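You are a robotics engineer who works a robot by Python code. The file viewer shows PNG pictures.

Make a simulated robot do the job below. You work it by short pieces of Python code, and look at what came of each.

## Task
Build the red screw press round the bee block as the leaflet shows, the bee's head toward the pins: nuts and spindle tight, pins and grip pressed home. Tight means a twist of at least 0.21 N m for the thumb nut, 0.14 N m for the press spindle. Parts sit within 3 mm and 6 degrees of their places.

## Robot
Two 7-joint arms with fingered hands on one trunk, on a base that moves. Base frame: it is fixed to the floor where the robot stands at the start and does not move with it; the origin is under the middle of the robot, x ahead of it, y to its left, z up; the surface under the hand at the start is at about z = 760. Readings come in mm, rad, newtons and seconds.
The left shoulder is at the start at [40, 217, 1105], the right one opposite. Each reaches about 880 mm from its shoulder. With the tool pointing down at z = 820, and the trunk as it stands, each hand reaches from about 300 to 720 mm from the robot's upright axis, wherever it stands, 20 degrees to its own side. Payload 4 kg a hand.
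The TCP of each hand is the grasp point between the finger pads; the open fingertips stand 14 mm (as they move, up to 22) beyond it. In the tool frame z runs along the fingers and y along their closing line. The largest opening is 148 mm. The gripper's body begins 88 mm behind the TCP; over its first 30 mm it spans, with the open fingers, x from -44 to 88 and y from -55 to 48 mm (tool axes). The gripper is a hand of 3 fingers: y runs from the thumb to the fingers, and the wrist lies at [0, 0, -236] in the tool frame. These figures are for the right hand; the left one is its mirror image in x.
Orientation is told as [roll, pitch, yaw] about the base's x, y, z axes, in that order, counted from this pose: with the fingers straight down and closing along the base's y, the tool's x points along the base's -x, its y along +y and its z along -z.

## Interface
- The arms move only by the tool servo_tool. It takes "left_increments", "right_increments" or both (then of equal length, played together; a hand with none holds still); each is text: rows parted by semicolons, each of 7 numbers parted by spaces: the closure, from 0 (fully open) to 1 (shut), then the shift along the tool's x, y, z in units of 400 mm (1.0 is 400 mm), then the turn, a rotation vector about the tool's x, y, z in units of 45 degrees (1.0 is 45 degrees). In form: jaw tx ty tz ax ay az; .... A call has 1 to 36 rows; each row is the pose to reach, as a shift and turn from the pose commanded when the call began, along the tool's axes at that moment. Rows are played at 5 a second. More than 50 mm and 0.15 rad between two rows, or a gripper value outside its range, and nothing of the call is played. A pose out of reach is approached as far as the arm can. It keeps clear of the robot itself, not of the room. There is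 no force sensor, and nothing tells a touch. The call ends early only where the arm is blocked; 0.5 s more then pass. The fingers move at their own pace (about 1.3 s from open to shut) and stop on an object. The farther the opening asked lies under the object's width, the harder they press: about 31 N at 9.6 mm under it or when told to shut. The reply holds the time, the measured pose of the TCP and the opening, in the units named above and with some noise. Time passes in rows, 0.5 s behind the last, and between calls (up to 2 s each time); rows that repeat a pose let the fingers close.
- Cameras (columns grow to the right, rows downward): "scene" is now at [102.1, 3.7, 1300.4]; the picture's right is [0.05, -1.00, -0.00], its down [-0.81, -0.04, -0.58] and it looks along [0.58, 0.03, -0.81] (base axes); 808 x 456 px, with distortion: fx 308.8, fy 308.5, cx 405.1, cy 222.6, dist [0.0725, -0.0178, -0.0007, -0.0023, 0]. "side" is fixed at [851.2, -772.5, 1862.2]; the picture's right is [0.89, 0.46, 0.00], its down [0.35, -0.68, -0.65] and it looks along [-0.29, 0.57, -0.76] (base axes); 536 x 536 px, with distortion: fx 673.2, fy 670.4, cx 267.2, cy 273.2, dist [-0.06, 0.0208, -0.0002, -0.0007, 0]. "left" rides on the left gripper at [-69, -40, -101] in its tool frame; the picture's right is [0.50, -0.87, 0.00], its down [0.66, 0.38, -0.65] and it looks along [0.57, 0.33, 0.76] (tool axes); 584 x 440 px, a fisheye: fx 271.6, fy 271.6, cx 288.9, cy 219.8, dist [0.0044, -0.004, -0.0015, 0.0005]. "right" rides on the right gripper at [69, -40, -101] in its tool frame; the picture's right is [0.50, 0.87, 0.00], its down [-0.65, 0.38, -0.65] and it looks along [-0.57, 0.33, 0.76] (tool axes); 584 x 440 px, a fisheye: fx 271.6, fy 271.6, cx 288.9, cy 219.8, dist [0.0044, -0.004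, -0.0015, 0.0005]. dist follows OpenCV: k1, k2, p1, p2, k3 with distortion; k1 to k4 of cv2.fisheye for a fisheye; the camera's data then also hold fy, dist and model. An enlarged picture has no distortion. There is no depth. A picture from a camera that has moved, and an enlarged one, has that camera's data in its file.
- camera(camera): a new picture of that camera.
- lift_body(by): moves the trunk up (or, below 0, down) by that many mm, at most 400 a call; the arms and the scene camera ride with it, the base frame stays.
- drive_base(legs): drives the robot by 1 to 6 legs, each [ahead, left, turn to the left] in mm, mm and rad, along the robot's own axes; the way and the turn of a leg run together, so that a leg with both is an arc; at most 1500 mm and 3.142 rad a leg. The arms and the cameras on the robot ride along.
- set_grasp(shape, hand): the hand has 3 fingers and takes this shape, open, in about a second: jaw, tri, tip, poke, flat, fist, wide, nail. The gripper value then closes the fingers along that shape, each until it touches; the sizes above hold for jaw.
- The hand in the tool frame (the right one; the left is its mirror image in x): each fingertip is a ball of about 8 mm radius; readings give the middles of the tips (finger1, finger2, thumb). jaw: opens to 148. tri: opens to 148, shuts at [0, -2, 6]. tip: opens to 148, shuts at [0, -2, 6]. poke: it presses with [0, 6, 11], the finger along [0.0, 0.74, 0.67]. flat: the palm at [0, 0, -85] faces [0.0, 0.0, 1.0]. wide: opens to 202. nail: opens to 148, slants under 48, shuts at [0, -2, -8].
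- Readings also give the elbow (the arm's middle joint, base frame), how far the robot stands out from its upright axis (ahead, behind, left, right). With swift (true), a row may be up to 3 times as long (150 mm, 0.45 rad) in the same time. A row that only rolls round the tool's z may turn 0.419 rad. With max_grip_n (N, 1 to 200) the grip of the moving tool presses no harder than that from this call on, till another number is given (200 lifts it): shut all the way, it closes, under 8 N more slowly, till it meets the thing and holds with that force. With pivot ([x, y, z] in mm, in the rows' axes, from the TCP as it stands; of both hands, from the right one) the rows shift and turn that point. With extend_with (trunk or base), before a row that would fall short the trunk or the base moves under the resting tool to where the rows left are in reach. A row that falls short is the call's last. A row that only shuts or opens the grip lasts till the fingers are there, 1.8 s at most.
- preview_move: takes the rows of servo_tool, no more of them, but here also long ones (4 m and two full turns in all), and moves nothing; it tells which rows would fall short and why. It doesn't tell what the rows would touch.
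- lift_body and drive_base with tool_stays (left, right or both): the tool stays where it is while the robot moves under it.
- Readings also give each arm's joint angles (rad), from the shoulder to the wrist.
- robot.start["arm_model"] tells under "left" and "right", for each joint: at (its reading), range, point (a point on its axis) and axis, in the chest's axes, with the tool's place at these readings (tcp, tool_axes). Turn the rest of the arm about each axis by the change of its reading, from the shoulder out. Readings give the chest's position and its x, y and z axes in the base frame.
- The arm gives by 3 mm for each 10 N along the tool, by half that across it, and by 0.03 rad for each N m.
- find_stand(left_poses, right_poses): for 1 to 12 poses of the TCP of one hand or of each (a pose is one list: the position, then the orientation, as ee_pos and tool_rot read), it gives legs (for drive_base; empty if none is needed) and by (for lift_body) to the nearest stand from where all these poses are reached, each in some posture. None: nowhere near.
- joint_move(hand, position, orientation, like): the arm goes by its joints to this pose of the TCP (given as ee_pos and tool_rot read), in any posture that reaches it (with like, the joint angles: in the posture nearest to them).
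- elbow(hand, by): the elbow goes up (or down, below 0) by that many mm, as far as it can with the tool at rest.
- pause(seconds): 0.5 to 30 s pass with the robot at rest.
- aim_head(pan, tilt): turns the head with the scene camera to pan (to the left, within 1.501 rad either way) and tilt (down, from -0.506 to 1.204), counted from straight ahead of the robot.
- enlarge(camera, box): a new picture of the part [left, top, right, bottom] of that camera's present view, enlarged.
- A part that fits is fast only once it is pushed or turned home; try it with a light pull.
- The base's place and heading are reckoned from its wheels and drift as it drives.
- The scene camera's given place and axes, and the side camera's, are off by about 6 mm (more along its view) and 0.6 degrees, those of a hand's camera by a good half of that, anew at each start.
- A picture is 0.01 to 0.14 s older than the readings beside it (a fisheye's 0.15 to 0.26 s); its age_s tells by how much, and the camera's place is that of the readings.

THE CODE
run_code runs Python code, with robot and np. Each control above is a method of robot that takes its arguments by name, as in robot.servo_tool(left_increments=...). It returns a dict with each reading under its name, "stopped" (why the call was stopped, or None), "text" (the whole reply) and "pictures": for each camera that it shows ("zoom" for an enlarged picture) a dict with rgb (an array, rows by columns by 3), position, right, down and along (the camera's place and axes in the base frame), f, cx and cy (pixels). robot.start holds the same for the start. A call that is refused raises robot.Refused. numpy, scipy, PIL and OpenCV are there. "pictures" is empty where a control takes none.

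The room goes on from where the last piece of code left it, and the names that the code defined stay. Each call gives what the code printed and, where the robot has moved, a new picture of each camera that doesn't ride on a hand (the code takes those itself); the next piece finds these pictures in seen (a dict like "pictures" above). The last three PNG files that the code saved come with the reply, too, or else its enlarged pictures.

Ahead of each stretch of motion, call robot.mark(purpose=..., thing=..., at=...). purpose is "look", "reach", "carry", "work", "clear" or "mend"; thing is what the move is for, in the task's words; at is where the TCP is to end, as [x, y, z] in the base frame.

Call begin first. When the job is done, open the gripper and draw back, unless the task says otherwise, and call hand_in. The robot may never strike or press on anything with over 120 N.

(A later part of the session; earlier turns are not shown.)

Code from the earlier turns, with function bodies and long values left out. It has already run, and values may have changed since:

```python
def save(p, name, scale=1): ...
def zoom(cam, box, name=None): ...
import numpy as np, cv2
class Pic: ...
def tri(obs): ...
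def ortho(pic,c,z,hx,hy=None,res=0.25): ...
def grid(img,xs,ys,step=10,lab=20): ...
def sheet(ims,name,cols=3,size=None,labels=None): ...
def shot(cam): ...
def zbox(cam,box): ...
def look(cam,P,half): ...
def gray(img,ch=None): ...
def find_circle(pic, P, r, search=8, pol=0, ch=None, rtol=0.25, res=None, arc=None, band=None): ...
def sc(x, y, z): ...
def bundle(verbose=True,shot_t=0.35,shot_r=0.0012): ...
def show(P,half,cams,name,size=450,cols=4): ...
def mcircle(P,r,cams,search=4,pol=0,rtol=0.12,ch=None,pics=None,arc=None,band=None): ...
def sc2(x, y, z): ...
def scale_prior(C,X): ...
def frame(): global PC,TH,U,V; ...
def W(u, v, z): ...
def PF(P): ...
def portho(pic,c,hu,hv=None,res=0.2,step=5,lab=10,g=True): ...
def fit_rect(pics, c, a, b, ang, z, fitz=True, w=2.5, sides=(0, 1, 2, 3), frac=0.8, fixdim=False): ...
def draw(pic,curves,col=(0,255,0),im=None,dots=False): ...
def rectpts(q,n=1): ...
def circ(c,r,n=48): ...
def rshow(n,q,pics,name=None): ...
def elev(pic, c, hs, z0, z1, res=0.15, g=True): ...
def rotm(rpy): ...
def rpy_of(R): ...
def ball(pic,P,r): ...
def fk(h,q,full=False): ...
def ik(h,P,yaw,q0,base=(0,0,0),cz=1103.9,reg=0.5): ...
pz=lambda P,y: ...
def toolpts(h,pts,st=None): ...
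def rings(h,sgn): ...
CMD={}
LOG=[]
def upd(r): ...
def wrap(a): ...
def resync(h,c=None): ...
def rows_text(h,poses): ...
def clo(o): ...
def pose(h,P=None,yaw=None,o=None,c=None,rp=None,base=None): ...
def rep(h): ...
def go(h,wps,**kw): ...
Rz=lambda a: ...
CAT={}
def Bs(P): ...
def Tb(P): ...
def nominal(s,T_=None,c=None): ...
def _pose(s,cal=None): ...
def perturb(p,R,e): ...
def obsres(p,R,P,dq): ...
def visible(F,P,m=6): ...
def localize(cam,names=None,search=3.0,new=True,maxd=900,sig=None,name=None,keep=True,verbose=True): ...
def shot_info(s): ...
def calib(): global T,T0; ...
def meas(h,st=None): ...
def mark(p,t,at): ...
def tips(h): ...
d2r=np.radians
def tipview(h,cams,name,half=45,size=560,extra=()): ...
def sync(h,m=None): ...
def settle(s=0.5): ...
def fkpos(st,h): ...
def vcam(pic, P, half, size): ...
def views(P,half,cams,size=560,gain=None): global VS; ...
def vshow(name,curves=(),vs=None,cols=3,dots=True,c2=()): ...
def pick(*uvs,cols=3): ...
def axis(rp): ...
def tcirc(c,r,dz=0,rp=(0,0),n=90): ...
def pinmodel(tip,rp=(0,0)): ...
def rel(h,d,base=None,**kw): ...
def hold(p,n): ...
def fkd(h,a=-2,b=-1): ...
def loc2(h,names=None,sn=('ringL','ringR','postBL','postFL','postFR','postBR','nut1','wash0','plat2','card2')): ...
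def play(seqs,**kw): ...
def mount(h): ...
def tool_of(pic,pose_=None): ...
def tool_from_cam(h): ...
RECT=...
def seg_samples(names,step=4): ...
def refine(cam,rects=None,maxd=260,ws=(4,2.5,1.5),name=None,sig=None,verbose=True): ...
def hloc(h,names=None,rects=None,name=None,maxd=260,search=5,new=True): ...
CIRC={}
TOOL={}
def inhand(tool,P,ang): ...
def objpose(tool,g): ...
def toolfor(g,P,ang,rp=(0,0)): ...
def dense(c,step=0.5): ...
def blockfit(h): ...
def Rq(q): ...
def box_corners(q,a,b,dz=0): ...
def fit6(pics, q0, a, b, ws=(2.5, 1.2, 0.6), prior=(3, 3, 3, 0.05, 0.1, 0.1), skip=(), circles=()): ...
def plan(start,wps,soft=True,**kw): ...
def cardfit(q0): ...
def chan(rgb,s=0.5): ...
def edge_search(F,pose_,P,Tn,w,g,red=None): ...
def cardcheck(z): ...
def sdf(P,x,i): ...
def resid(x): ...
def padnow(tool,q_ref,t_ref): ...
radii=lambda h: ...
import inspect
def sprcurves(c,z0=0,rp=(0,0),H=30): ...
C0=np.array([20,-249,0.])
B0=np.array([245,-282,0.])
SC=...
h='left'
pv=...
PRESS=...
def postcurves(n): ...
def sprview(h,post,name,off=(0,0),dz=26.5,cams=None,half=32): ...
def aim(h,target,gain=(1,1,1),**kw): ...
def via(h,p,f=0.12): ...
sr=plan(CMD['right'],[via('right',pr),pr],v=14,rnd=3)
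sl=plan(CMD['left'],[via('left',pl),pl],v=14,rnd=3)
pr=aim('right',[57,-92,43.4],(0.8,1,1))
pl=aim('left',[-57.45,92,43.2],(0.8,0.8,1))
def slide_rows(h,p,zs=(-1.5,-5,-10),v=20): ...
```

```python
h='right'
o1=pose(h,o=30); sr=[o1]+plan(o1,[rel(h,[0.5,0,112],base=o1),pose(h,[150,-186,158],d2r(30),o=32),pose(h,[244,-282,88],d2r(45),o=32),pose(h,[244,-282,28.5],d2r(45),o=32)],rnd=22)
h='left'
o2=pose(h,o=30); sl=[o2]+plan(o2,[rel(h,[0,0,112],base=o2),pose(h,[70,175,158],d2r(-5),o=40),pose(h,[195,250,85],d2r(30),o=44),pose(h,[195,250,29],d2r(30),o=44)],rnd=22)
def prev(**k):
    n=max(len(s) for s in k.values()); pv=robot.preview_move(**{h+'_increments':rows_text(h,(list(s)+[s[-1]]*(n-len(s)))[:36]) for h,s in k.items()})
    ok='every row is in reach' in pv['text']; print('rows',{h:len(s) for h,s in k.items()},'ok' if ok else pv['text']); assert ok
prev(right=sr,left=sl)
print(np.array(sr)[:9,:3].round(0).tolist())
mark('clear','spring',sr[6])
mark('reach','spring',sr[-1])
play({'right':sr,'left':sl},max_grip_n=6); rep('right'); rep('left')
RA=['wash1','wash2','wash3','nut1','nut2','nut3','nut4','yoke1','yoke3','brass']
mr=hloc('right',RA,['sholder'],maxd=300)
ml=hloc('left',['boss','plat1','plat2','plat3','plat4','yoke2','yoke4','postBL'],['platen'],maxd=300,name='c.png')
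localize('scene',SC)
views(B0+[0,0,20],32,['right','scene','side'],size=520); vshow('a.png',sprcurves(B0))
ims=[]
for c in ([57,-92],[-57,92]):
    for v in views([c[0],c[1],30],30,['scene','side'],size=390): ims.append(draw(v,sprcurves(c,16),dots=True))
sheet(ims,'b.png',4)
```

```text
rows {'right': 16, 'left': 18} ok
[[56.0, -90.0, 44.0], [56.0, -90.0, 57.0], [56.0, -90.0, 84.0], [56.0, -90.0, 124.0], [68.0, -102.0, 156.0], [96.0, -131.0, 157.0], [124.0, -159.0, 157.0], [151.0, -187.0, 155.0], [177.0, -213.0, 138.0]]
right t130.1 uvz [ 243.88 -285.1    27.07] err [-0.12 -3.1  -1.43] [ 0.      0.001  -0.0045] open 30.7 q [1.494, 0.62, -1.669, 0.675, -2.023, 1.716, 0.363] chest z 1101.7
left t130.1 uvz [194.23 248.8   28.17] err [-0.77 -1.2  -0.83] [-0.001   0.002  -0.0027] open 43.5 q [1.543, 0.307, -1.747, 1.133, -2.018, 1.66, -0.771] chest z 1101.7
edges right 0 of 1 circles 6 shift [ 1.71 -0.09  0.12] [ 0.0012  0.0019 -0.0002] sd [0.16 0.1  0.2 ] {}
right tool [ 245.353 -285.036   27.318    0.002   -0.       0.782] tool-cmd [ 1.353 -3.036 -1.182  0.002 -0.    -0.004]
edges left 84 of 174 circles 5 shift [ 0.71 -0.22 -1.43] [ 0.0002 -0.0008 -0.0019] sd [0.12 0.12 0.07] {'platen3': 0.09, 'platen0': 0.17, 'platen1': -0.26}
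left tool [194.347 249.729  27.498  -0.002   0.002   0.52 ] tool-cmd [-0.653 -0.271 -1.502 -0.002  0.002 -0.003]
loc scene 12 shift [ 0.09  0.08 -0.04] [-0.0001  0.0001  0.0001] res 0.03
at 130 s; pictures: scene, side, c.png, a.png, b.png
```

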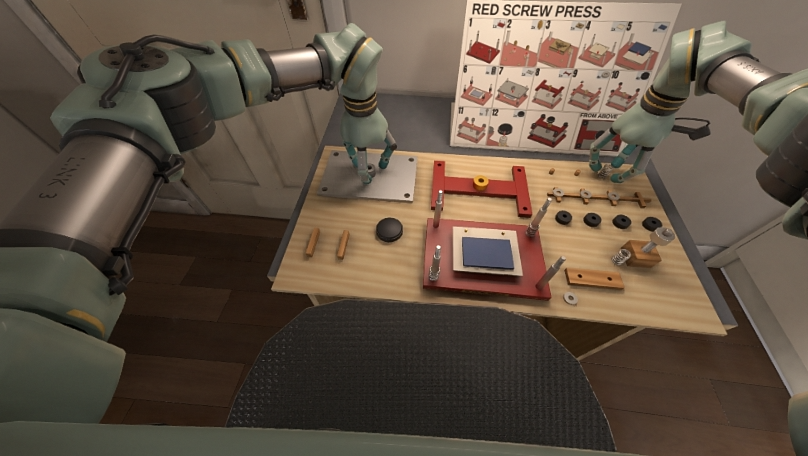

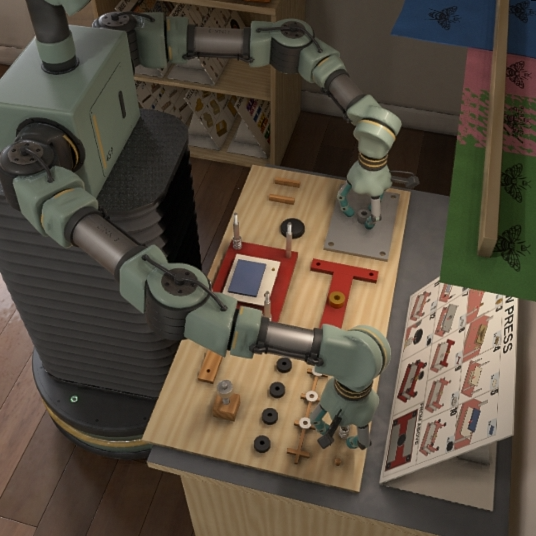

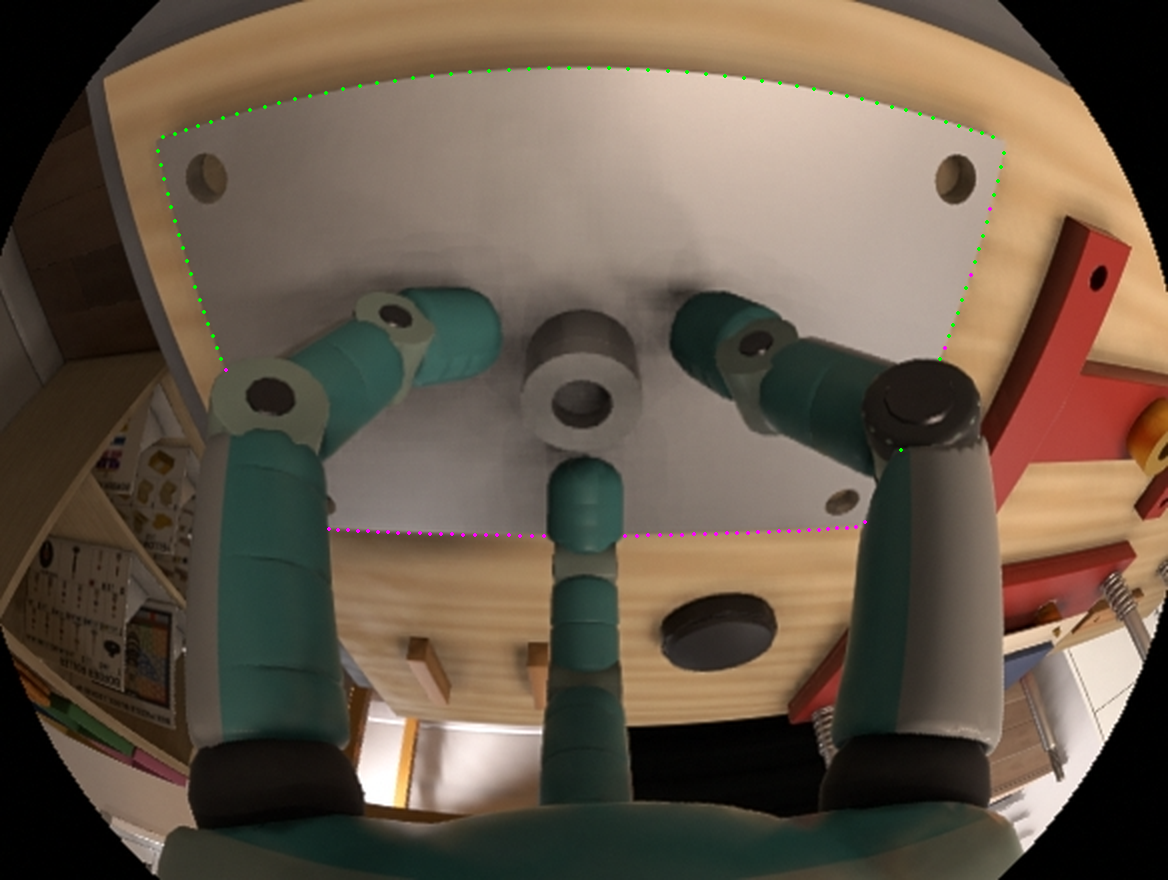

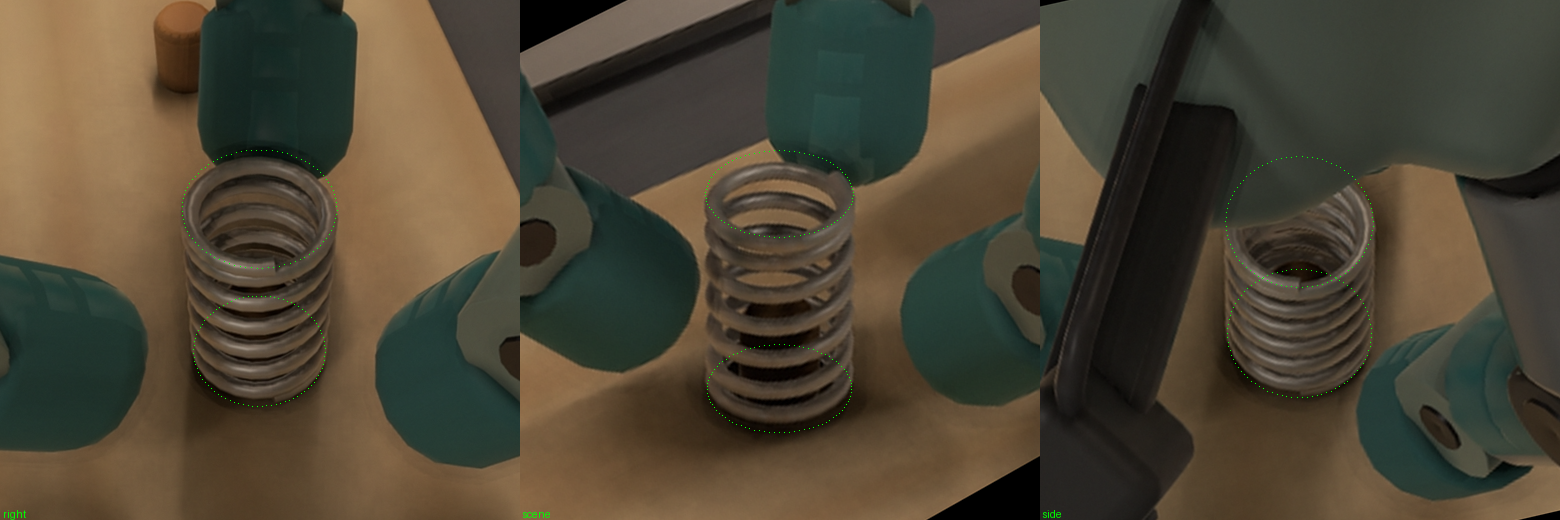

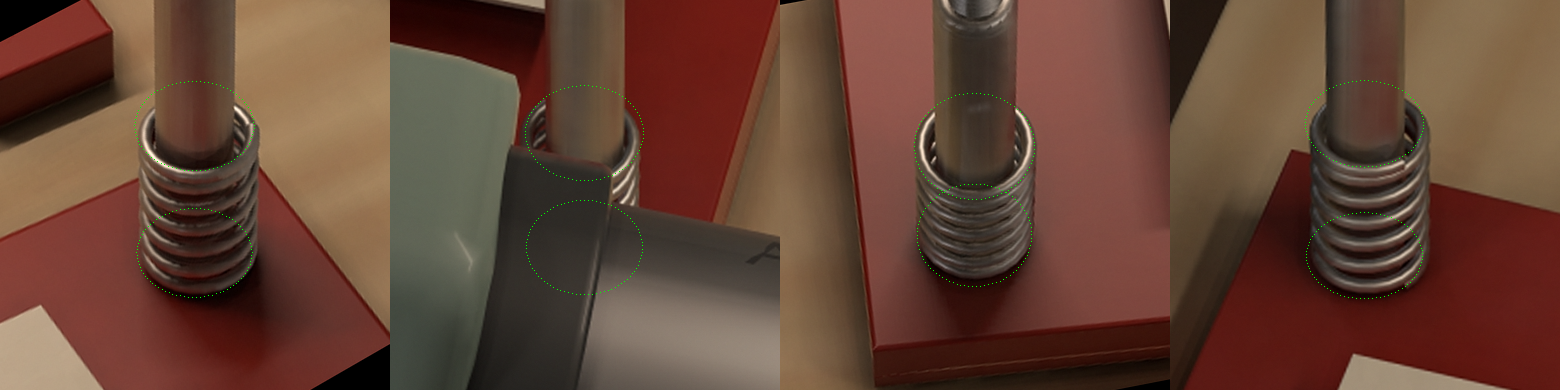

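```python
CMD['right'][:3]+=[0.85,-1.45,-1.05]; CMD['left'][:3]+=[0,0.4,-0.9]
h='right'
p1=aim(h,[245,-282,26.8],(0.8,0.8,1),o=24); p2=pose(h,c=1,base=p1)
mark('reach','spring',p1)
play({h:[p1,p2]},max_grip_n=6); print(radii(h))
assert 12.5<np.mean(radii(h))<17
sr=plan(CMD[h],[rel(h,[0,0,45]),pose(h,[195,-170,160]),pose(h,[57,92,166]),pose(h,[57,92,151])])
prev(right=sr); mark('carry','spring',sr[-1])
play({h:sr},max_grip_n=6); rep(h); print(radii(h))
mr=hloc('right',[n for n in PRESS if n!='postBL'],['base','platen'],maxd=330)
localize('scene',[n for n in SC if n not in('postBL',)])
sprview('right','postBL','a.png',dz=26.8)
```

```text
[14.8, 15.3, 13.7]
rows {'right': 16} ok
right t135.7 uvz [ 56.59  91.34 151.87] err [-0.41 -0.66  0.87] [ 0.002   0.002  -0.0035] open 12.4 q [1.665, 0.328, -1.496, 1.759, -2.147, 2.037, 1.592] chest z 1097.8
[15.6, 14.8, 13.7]
edges right 17 of 130 circles 6 shift [1.06 2.03 0.04] [-0.0004  0.0002  0.0006] sd [0.23 0.13 0.11] {'base2': -0.11, 'base0': 0.29}
right tool [ 56.223  92.853 152.231   0.001   0.001   0.782] tool-cmd [-0.777  0.853  1.231  0.001  0.001 -0.003]
loc scene 11 shift [ 0.05  0.02 -0.  ] [-0.0001  0.      0.0001] res 0.02
at 136 s; pictures: scene, side, a.png
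```

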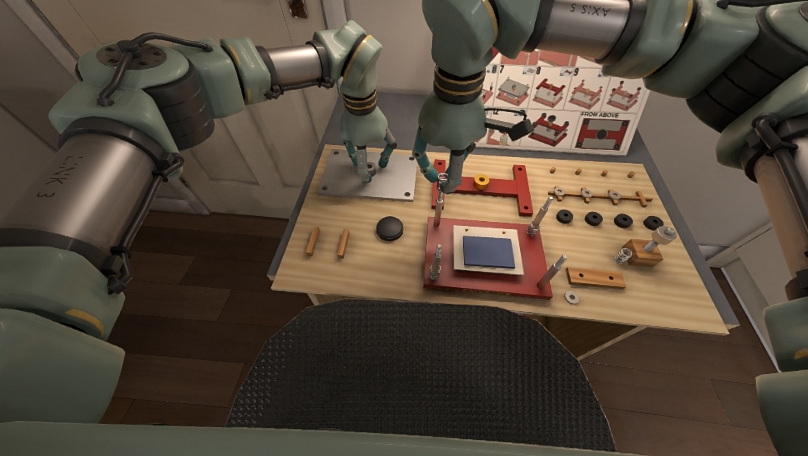

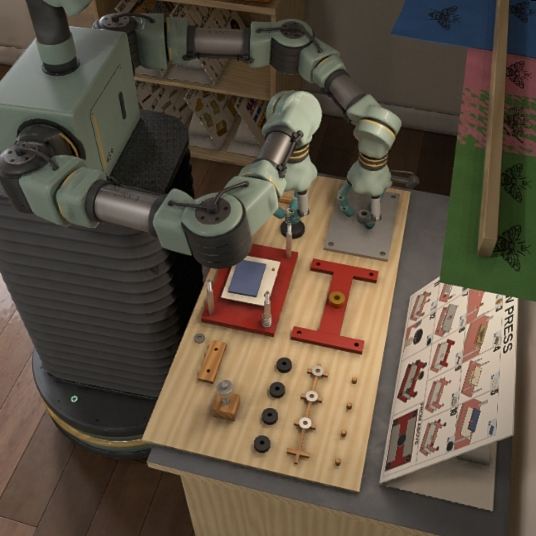

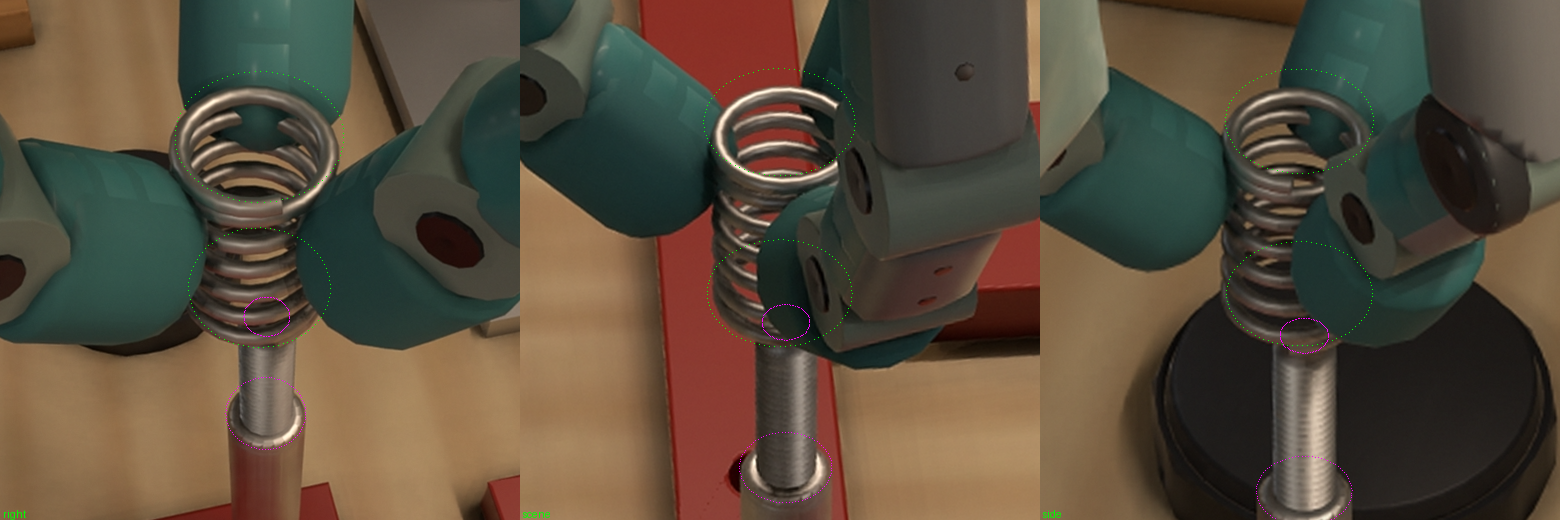

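```python
def spring_down(h,post,off,dz,lm,rects):
    P=CAT[post]['P']
    p=aim(h,[P[0]-off[0],P[1]-off[1],95.5+dz]); mark('carry','spring',[P[0],P[1],16+dz])
    play({h:plan(CMD[h],[via(h,p),p],v=14,rnd=3)},max_grip_n=6)
    hloc(h,lm,rects,maxd=330)
    p=aim(h,[P[0]-off[0],P[1]-off[1],16.6+dz],(0.8,0.8,1))
    play({h:slide_rows(h,p)},max_grip_n=6); rep(h); print(radii(h))
    hloc(h,lm,rects,maxd=330); localize('scene',[n for n in SC if n!=post])
    views([P[0],P[1],30],36,[h,'scene','side'],size=520); vshow('a.png',sprcurves(P,16))
spring_down('right','postBL',(-0.7,-0.4),27.3,[n for n in PRESS if n!='postBL'],['base'])
views(C0+[0,-4,18],30,['scene','side'],size=700); vshow('b.png',sprcurves(C0)+[dense(rectpts(RECT['sholder']))],cols=2)
```

```text
edges right 31 of 92 circles 6 shift [ 0.69  0.24 -0.57] [-0.0001 -0.0002 -0.0003] sd [0.18 0.11 0.08] {'base2': -0.09, 'base0': 0.3}
right tool [ 57.256  91.631 122.902   0.001   0.001   0.782] tool-cmd [-1.232  0.109  1.333  0.001  0.001 -0.003]
right t139.6 uvz [57.5  92.56 43.87] err [-1.36  0.44  1.31] [ 0.001   0.001  -0.0065] open 13.7 q [1.468, 0.328, -1.576, 1.761, -2.279, 1.885, 1.667] chest z 1097.8
[15.6, 15.0, 13.7]
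edges right 57 of 89 circles 4 shift [-0.52 -0.22  0.92] [-0.0025  0.0007 -0.0019] sd [0.17 0.21 0.1 ] {'base3': -0.08, 'base2': -0.02, 'base0': 0.29}
right tool [57.697 93.197 44.549  0.001  0.001  0.781] tool-cmd [-1.155  1.079  1.982  0.001  0.001 -0.005]
loc scene 12 shift [-0.07  0.01  0.09] [-0.     -0.      0.0001] res 0.08
at 140 s; pictures: scene, side, a.png, b.png
```

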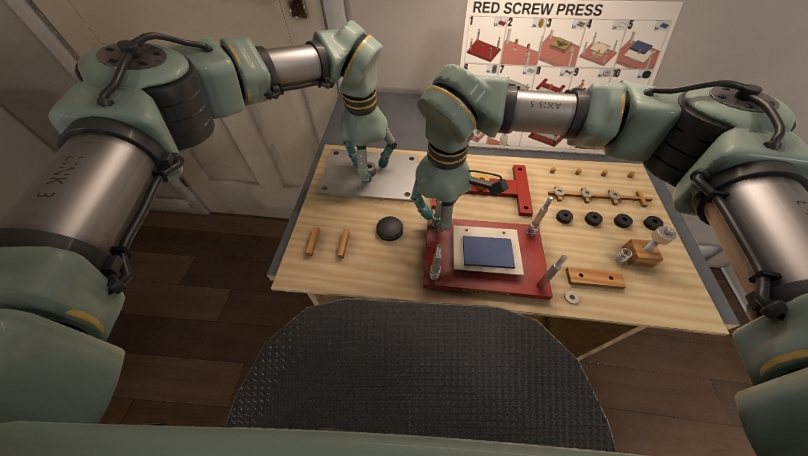

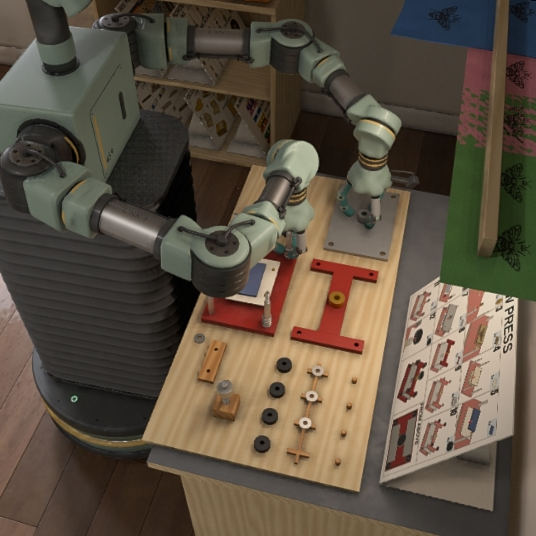

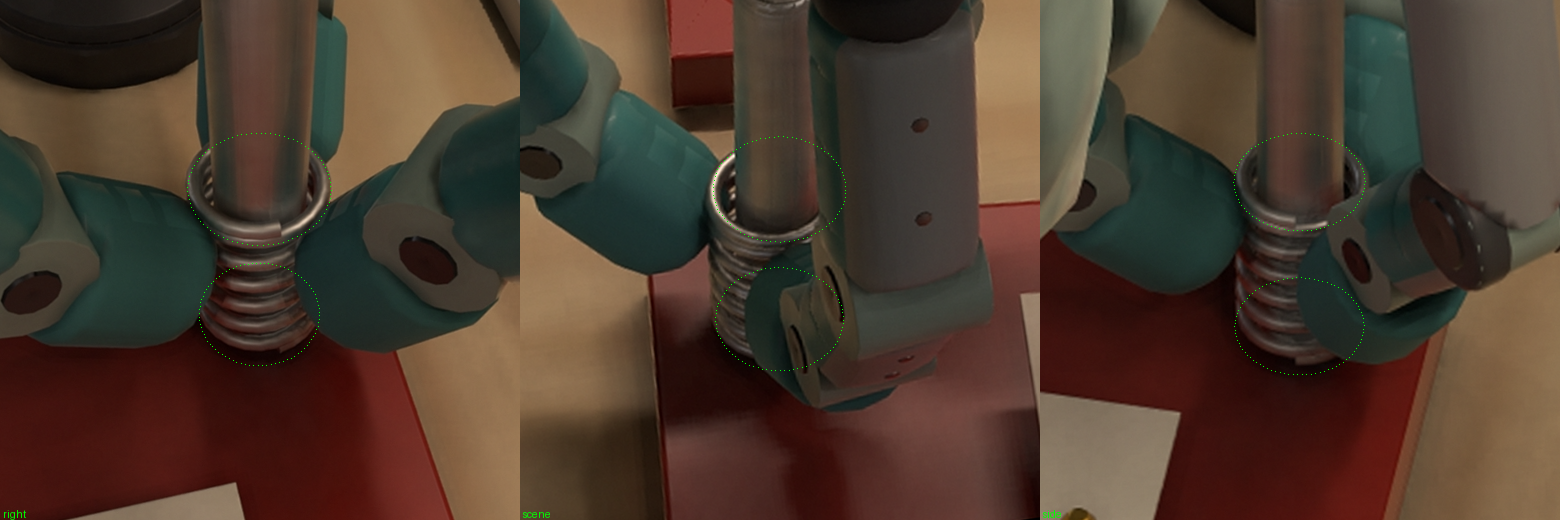

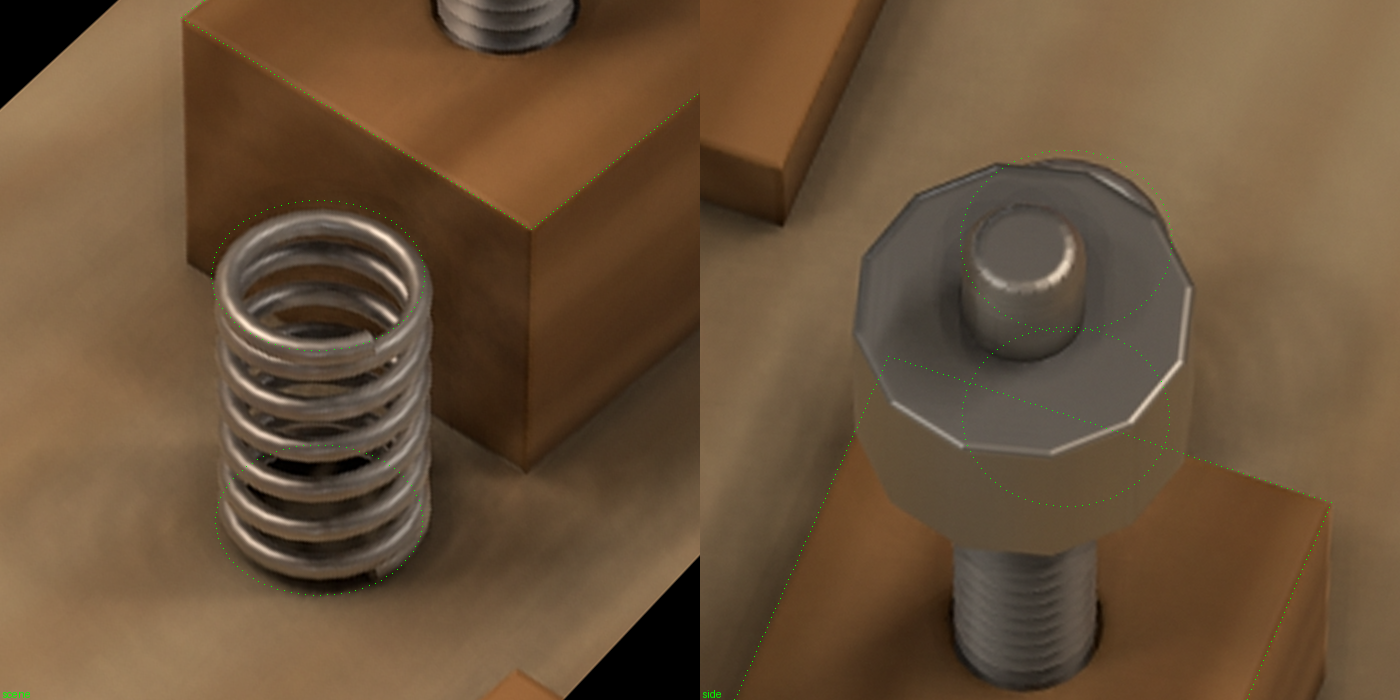

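```python
C0=np.array([19.7,-249.2,0.])
h='right'
o1=pose(h,o=30); sr=[o1]+plan(o1,[rel(h,[0,0,112],base=o1),pose(h,[26,-185,158],d2r(60),o=28),pose(h,[19.7,-235.2,105],d2r(60),o=28),pose(h,[19.7,-235.2,49],d2r(60),o=28)],rnd=22)
prev(right=sr); mark('reach','spring',[19.7,-236,29.5])
play({h:sr},max_grip_n=6); rep(h)
RC=['nut1','nut2','nut3','nut4','hold1','hold2','wash0','wash1','wash2','postFR','postBR']
mr=hloc('right',RC,['sholder','holder','base'],maxd=300,name='c.png')
localize('scene',SC)
views(C0+[0,4,28],42,['right','scene','side'],size=520); vshow('a.png',sprcurves(C0)+[dense(rectpts(RECT['sholder']))])
```

```text
rows {'right': 17} ok
right t145.2 uvz [  21.12 -234.15   50.67] err [1.42 1.05 1.67] [0.001  0.     0.0027] open 29.2 q [1.555, 1.19, -1.682, 2.032, -2.178, 1.756, 0.871] chest z 1097.3
edges right 19 of 153 circles 6 shift [ 1.61 -0.68 -1.25] [ 0.0002 -0.0007 -0.    ] sd [0.17 0.21 0.15] {'base0': 0.3}
right tool [  18.916 -233.911   50.118    0.002   -0.       1.05 ] tool-cmd [-0.784  1.289  1.118  0.002 -0.     0.003]
loc scene 12 shift [-0.03 -0.01 -0.05] [-0.     -0.      0.0001] res 0.03
at 145 s; pictures: scene, side, c.png, a.png
```

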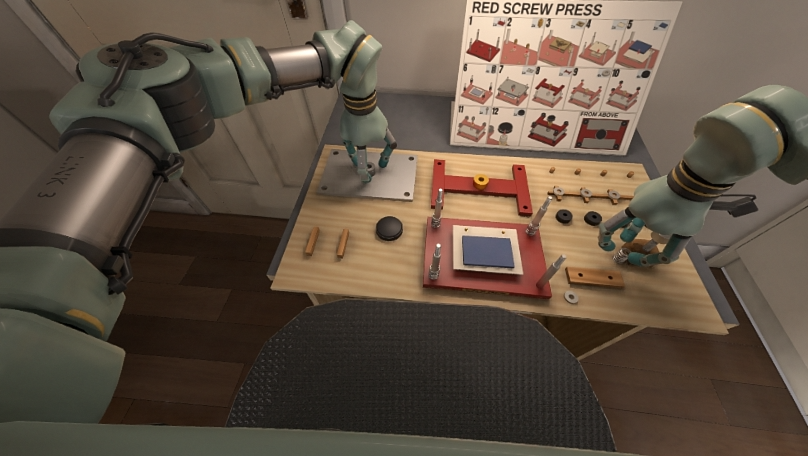

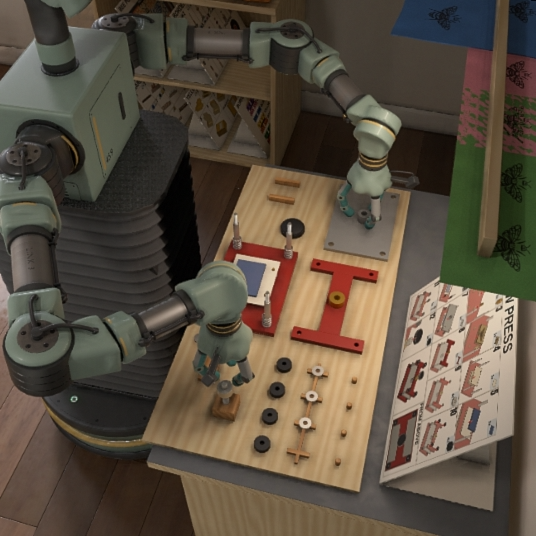

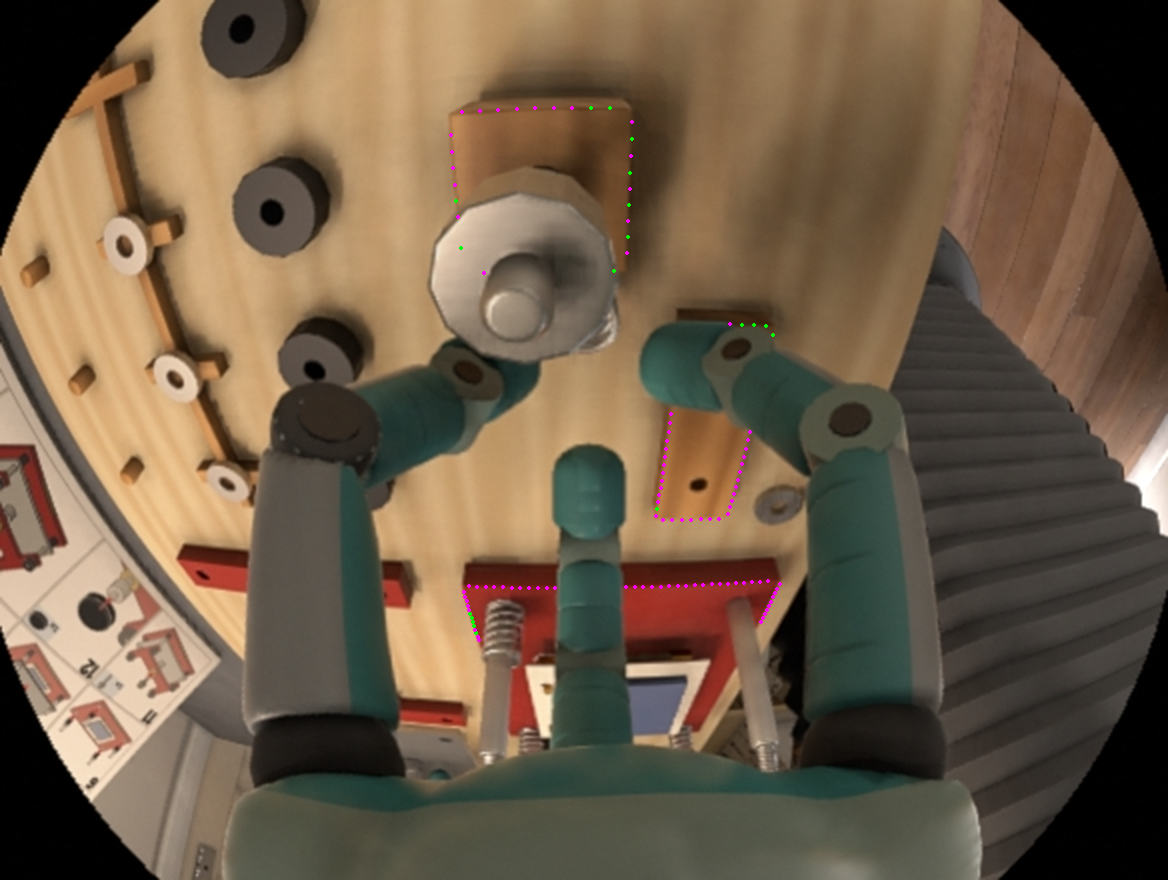

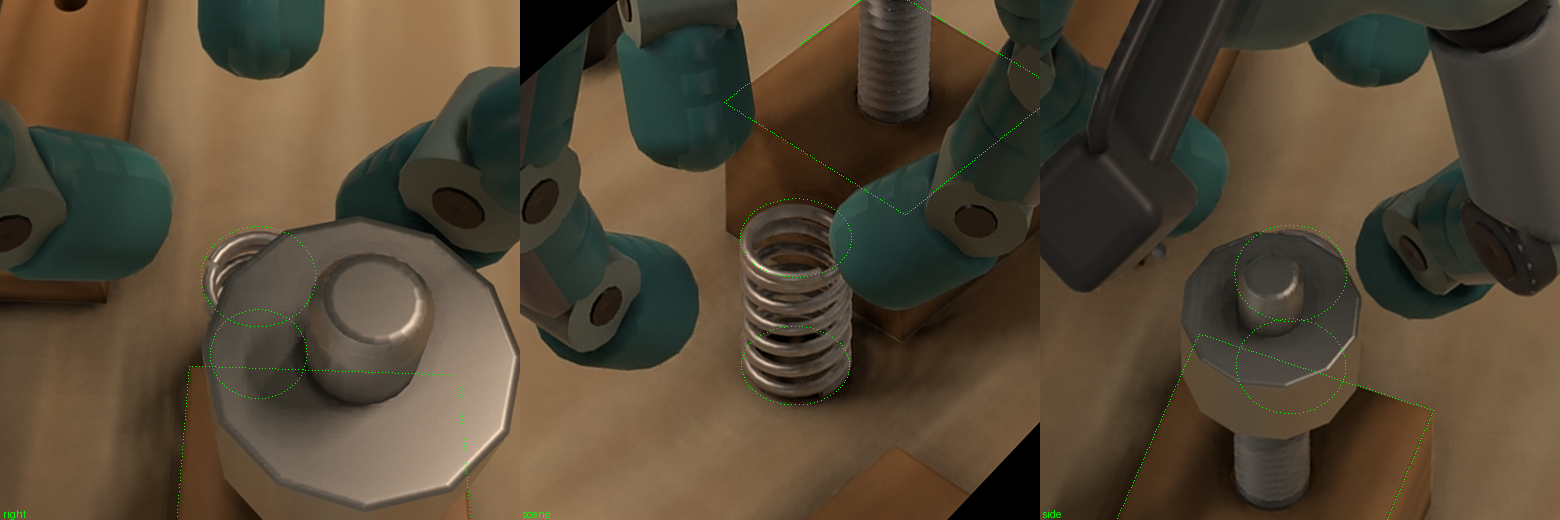

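```python
F=localize('right',RC,search=5,name='b.png',keep=False); print(tool_from_cam('right').round(3), [o[0] for o in CIRC[F.key]])
sv=CIRC[F.key]; CIRC[F.key]=[]
refine('right',['sholder','holder','base'],300,name='c.png'); print(tool_from_cam('right').round(3))
p,R=F.pose(); print([(o[0],obsres(p,R,o[1][None],o[2][None]).round(2).tolist()) for o in sv])
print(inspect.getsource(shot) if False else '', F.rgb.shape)
```

```text
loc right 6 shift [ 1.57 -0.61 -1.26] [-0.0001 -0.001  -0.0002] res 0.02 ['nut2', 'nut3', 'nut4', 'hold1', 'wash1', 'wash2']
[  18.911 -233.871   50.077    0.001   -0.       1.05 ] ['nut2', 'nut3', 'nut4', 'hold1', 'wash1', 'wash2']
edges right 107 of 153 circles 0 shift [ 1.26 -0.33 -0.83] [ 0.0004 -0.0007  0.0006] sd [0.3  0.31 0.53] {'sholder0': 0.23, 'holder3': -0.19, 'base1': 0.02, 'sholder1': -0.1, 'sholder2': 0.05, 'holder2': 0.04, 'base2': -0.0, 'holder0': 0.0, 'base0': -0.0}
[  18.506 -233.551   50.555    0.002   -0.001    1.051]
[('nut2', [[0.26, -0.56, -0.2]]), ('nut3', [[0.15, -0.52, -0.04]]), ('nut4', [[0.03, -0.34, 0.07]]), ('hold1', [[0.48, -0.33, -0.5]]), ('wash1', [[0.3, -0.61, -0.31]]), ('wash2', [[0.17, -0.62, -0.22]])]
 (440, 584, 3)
at 145 s; pictures: b.png, c.png
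```

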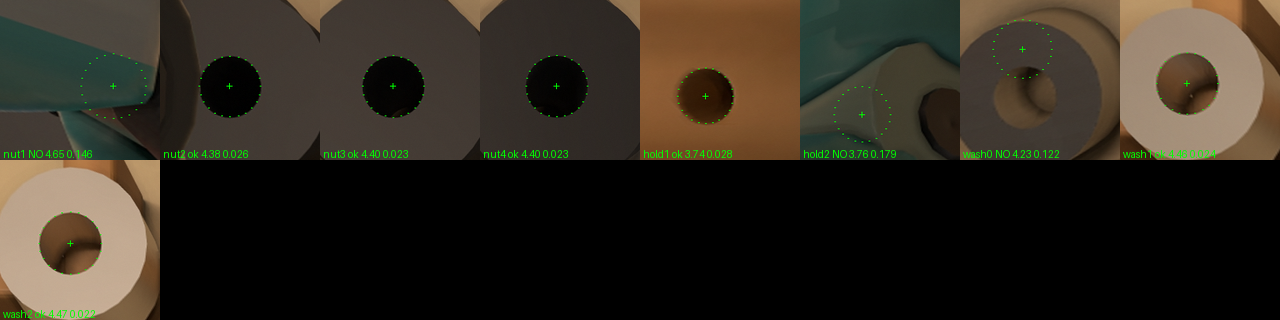

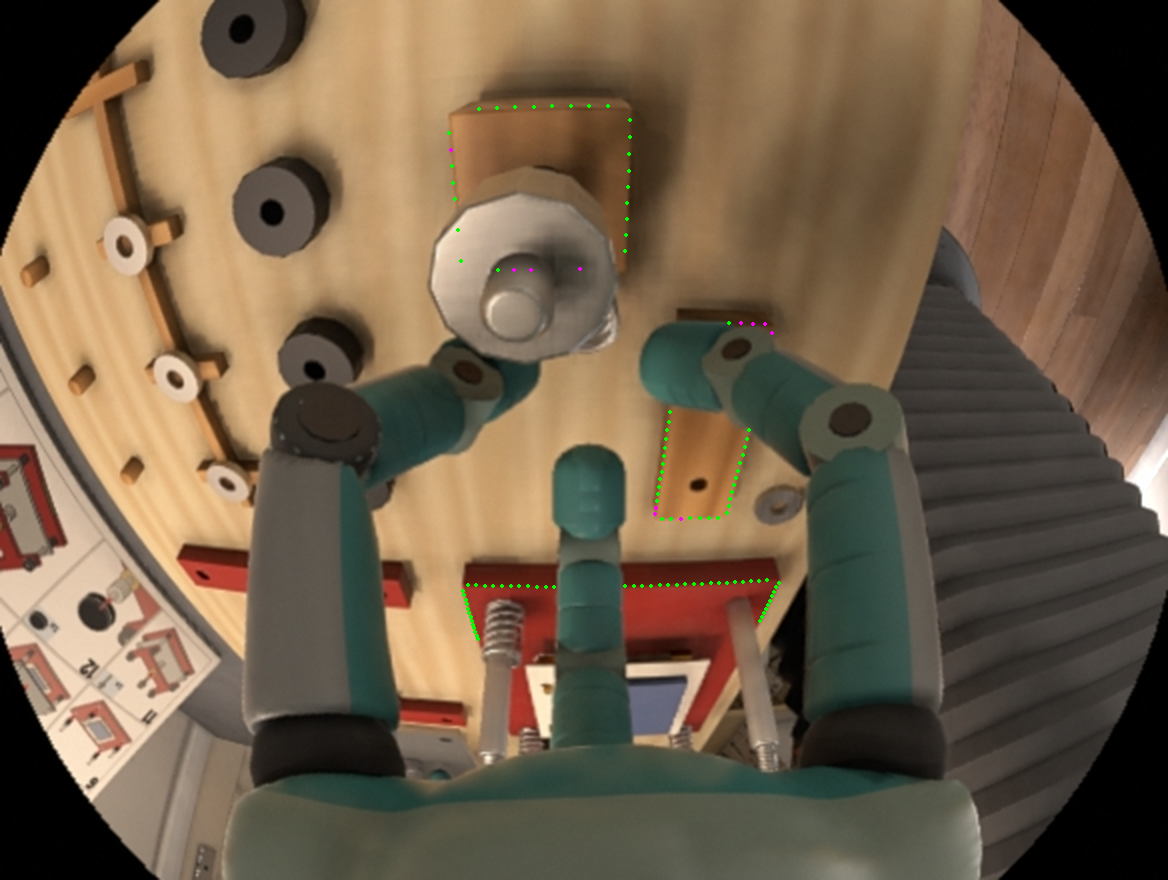

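```python
localize('right',RC,search=5,keep=False); TOOL['right']=tool_from_cam('right')
def cloc(h,names,search=5,maxd=360,name=None):
    F=localize(h,names,search=search,maxd=maxd,verbose=False,keep=False,name=name); m=tool_from_cam(h); TOOL[h]=m; LOG[-1]['tool_'+h]=m
    print(h,'circles',[o[0] for o in CIRC[F.key]],'tool',m.round(3),'tool-cmd',(m-CMD[h][:6]).round(3)); return m
p=aim(h,[19.7,-235.7,29.3],(0.8,0.8,1)); mark('reach','spring',p)
play({h:plan(CMD[h],[via(h,p),p],v=10,rnd=3)},max_grip_n=6); rep(h)
cloc(h,RC); localize('scene',SC)
views(C0+[0,4,24],36,['right','scene','side'],size=520); vshow('a.png',sprcurves(C0)+[dense(rectpts(RECT['sholder']))])
```

```text
loc right 6 shift [ 1.57 -0.61 -1.26] [-0.0001 -0.001  -0.0002] res 0.02 ['nut2', 'nut3', 'nut4', 'hold1', 'wash1', 'wash2']
right t146.7 uvz [  19.49 -238.49   30.77] err [-0.84 -1.83  2.55] [0.003  0.     0.0027] open 29.2 q [1.503, 1.19, -1.688, 2.016, -2.194, 1.703, 0.885] chest z 1097.3
right circles ['nut3', 'nut4', 'hold1', 'wash1', 'wash2'] tool [  19.239 -236.466   30.921    0.001   -0.       1.049] tool-cmd [-1.092  0.196  2.696  0.001 -0.     0.002]
loc scene 12 shift [-0.02 -0.02 -0.04] [-0.      0.      0.0001] res 0.03
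at 147 s; pictures: scene, side, a.png
```

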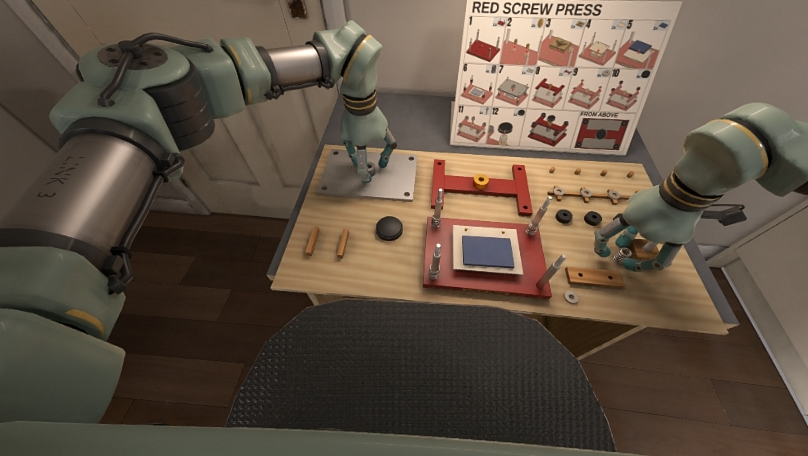

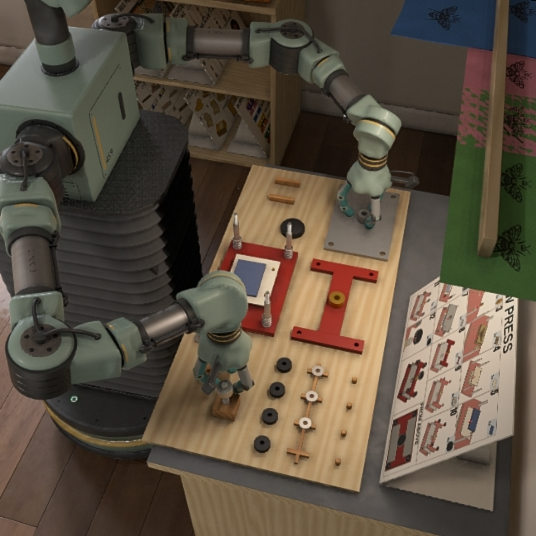

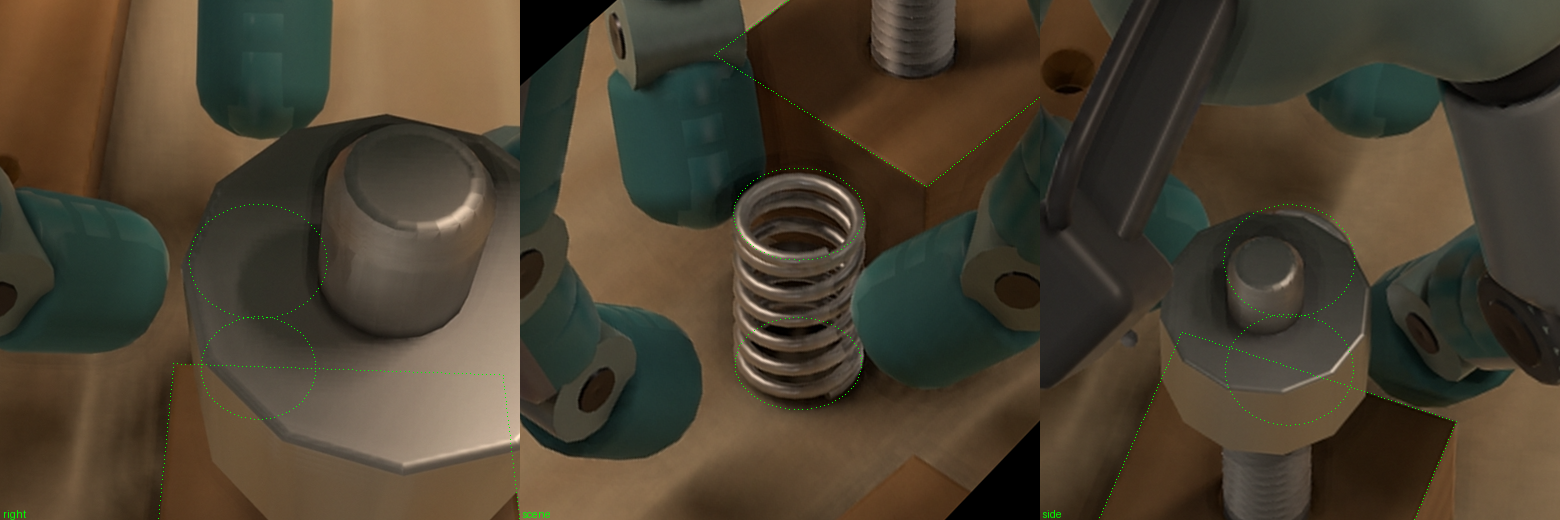

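```python
p1=rel(h,[0.3,-0.4,-1.6],o=24); p2=pose(h,c=1,base=p1)
mark('reach','spring',p1)
play({h:[p1,p2]},max_grip_n=6); rep(h); print(radii(h))
cloc(h,RC); localize('scene',SC)
views(C0+[0,4,24],36,['right','scene','side'],size=520); vshow('a.png',sprcurves(C0)+[dense(rectpts(RECT['sholder']))])
```

```text
right t147.8 uvz [  20.81 -237.26   28.47] err [ 0.18 -0.2   1.85] [0.001  0.     0.0027] open 17.2 q [1.499, 1.19, -1.688, 2.016, -2.196, 1.698, 0.887] chest z 1097.3
[19.2, 12.6, 17.9]
right circles ['nut2', 'nut3', 'nut4', 'hold1', 'wash1', 'wash2'] tool [  19.071 -236.958   28.161    0.001   -0.       1.049] tool-cmd [-1.56   0.104  1.537  0.001 -0.     0.002]
loc scene 12 shift [0.03 0.02 0.06] [0.     0.0001 0.0001] res 0.03
at 148 s; pictures: scene, side, a.png
```

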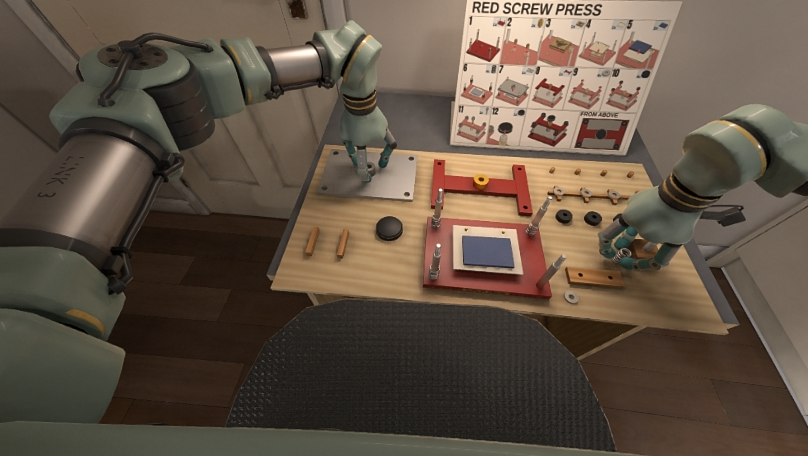

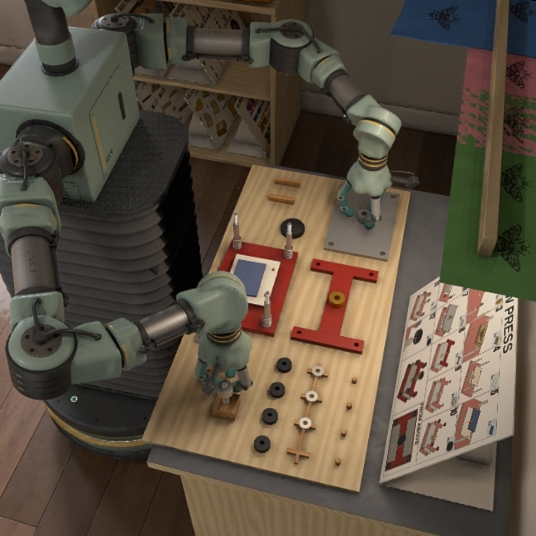

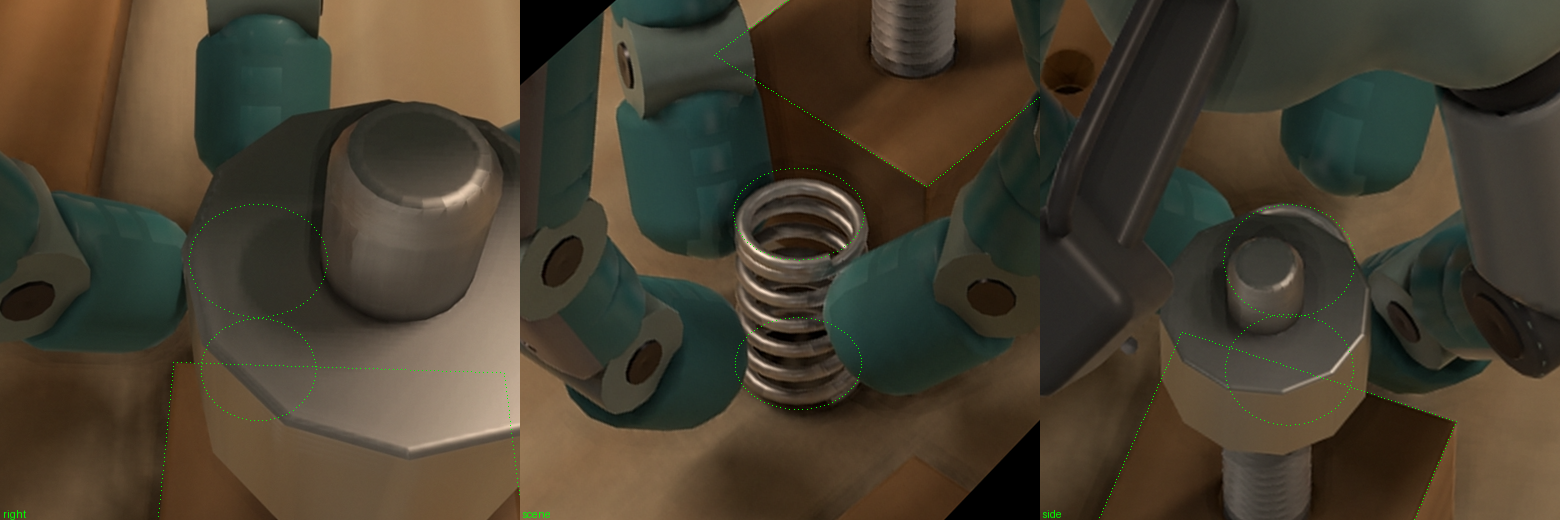

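```python
p=rel(h,[-3,14,32]); mark('carry','spring',[-60,-80,150])
play({h:plan(CMD[h],[rel(h,[0,1,10]),p],v=14,rnd=5)},max_grip_n=6); rep(h); print(radii(h))
m=cloc(h,RC); localize('scene',SC)
c=m[:3]+[0.5,-12,-28.2]
views(c+[0,4,18],36,['right','scene','side'],size=520); vshow('a.png',sprcurves(c,c[2]))
```

```text
right t149.4 uvz [  17.02 -224.05   59.97] err [-0.61 -0.99  1.35] [0.001  0.     0.0027] open 13.7 q [1.564, 1.176, -1.663, 2.061, -2.182, 1.789, 0.895] chest z 1097.3
[16.0, 4.7, 16.2]
right circles ['nut2', 'nut3', 'hold1', 'hold2', 'wash1', 'wash2'] tool [  15.97  -222.806   59.354    0.      -0.       1.05 ] tool-cmd [-1.66   0.256  0.73   0.    -0.     0.003]
loc scene 12 shift [ 0.03 -0.05 -0.05] [0.     0.     0.0001] res 0.03
at 149 s; pictures: scene, side, a.png
```

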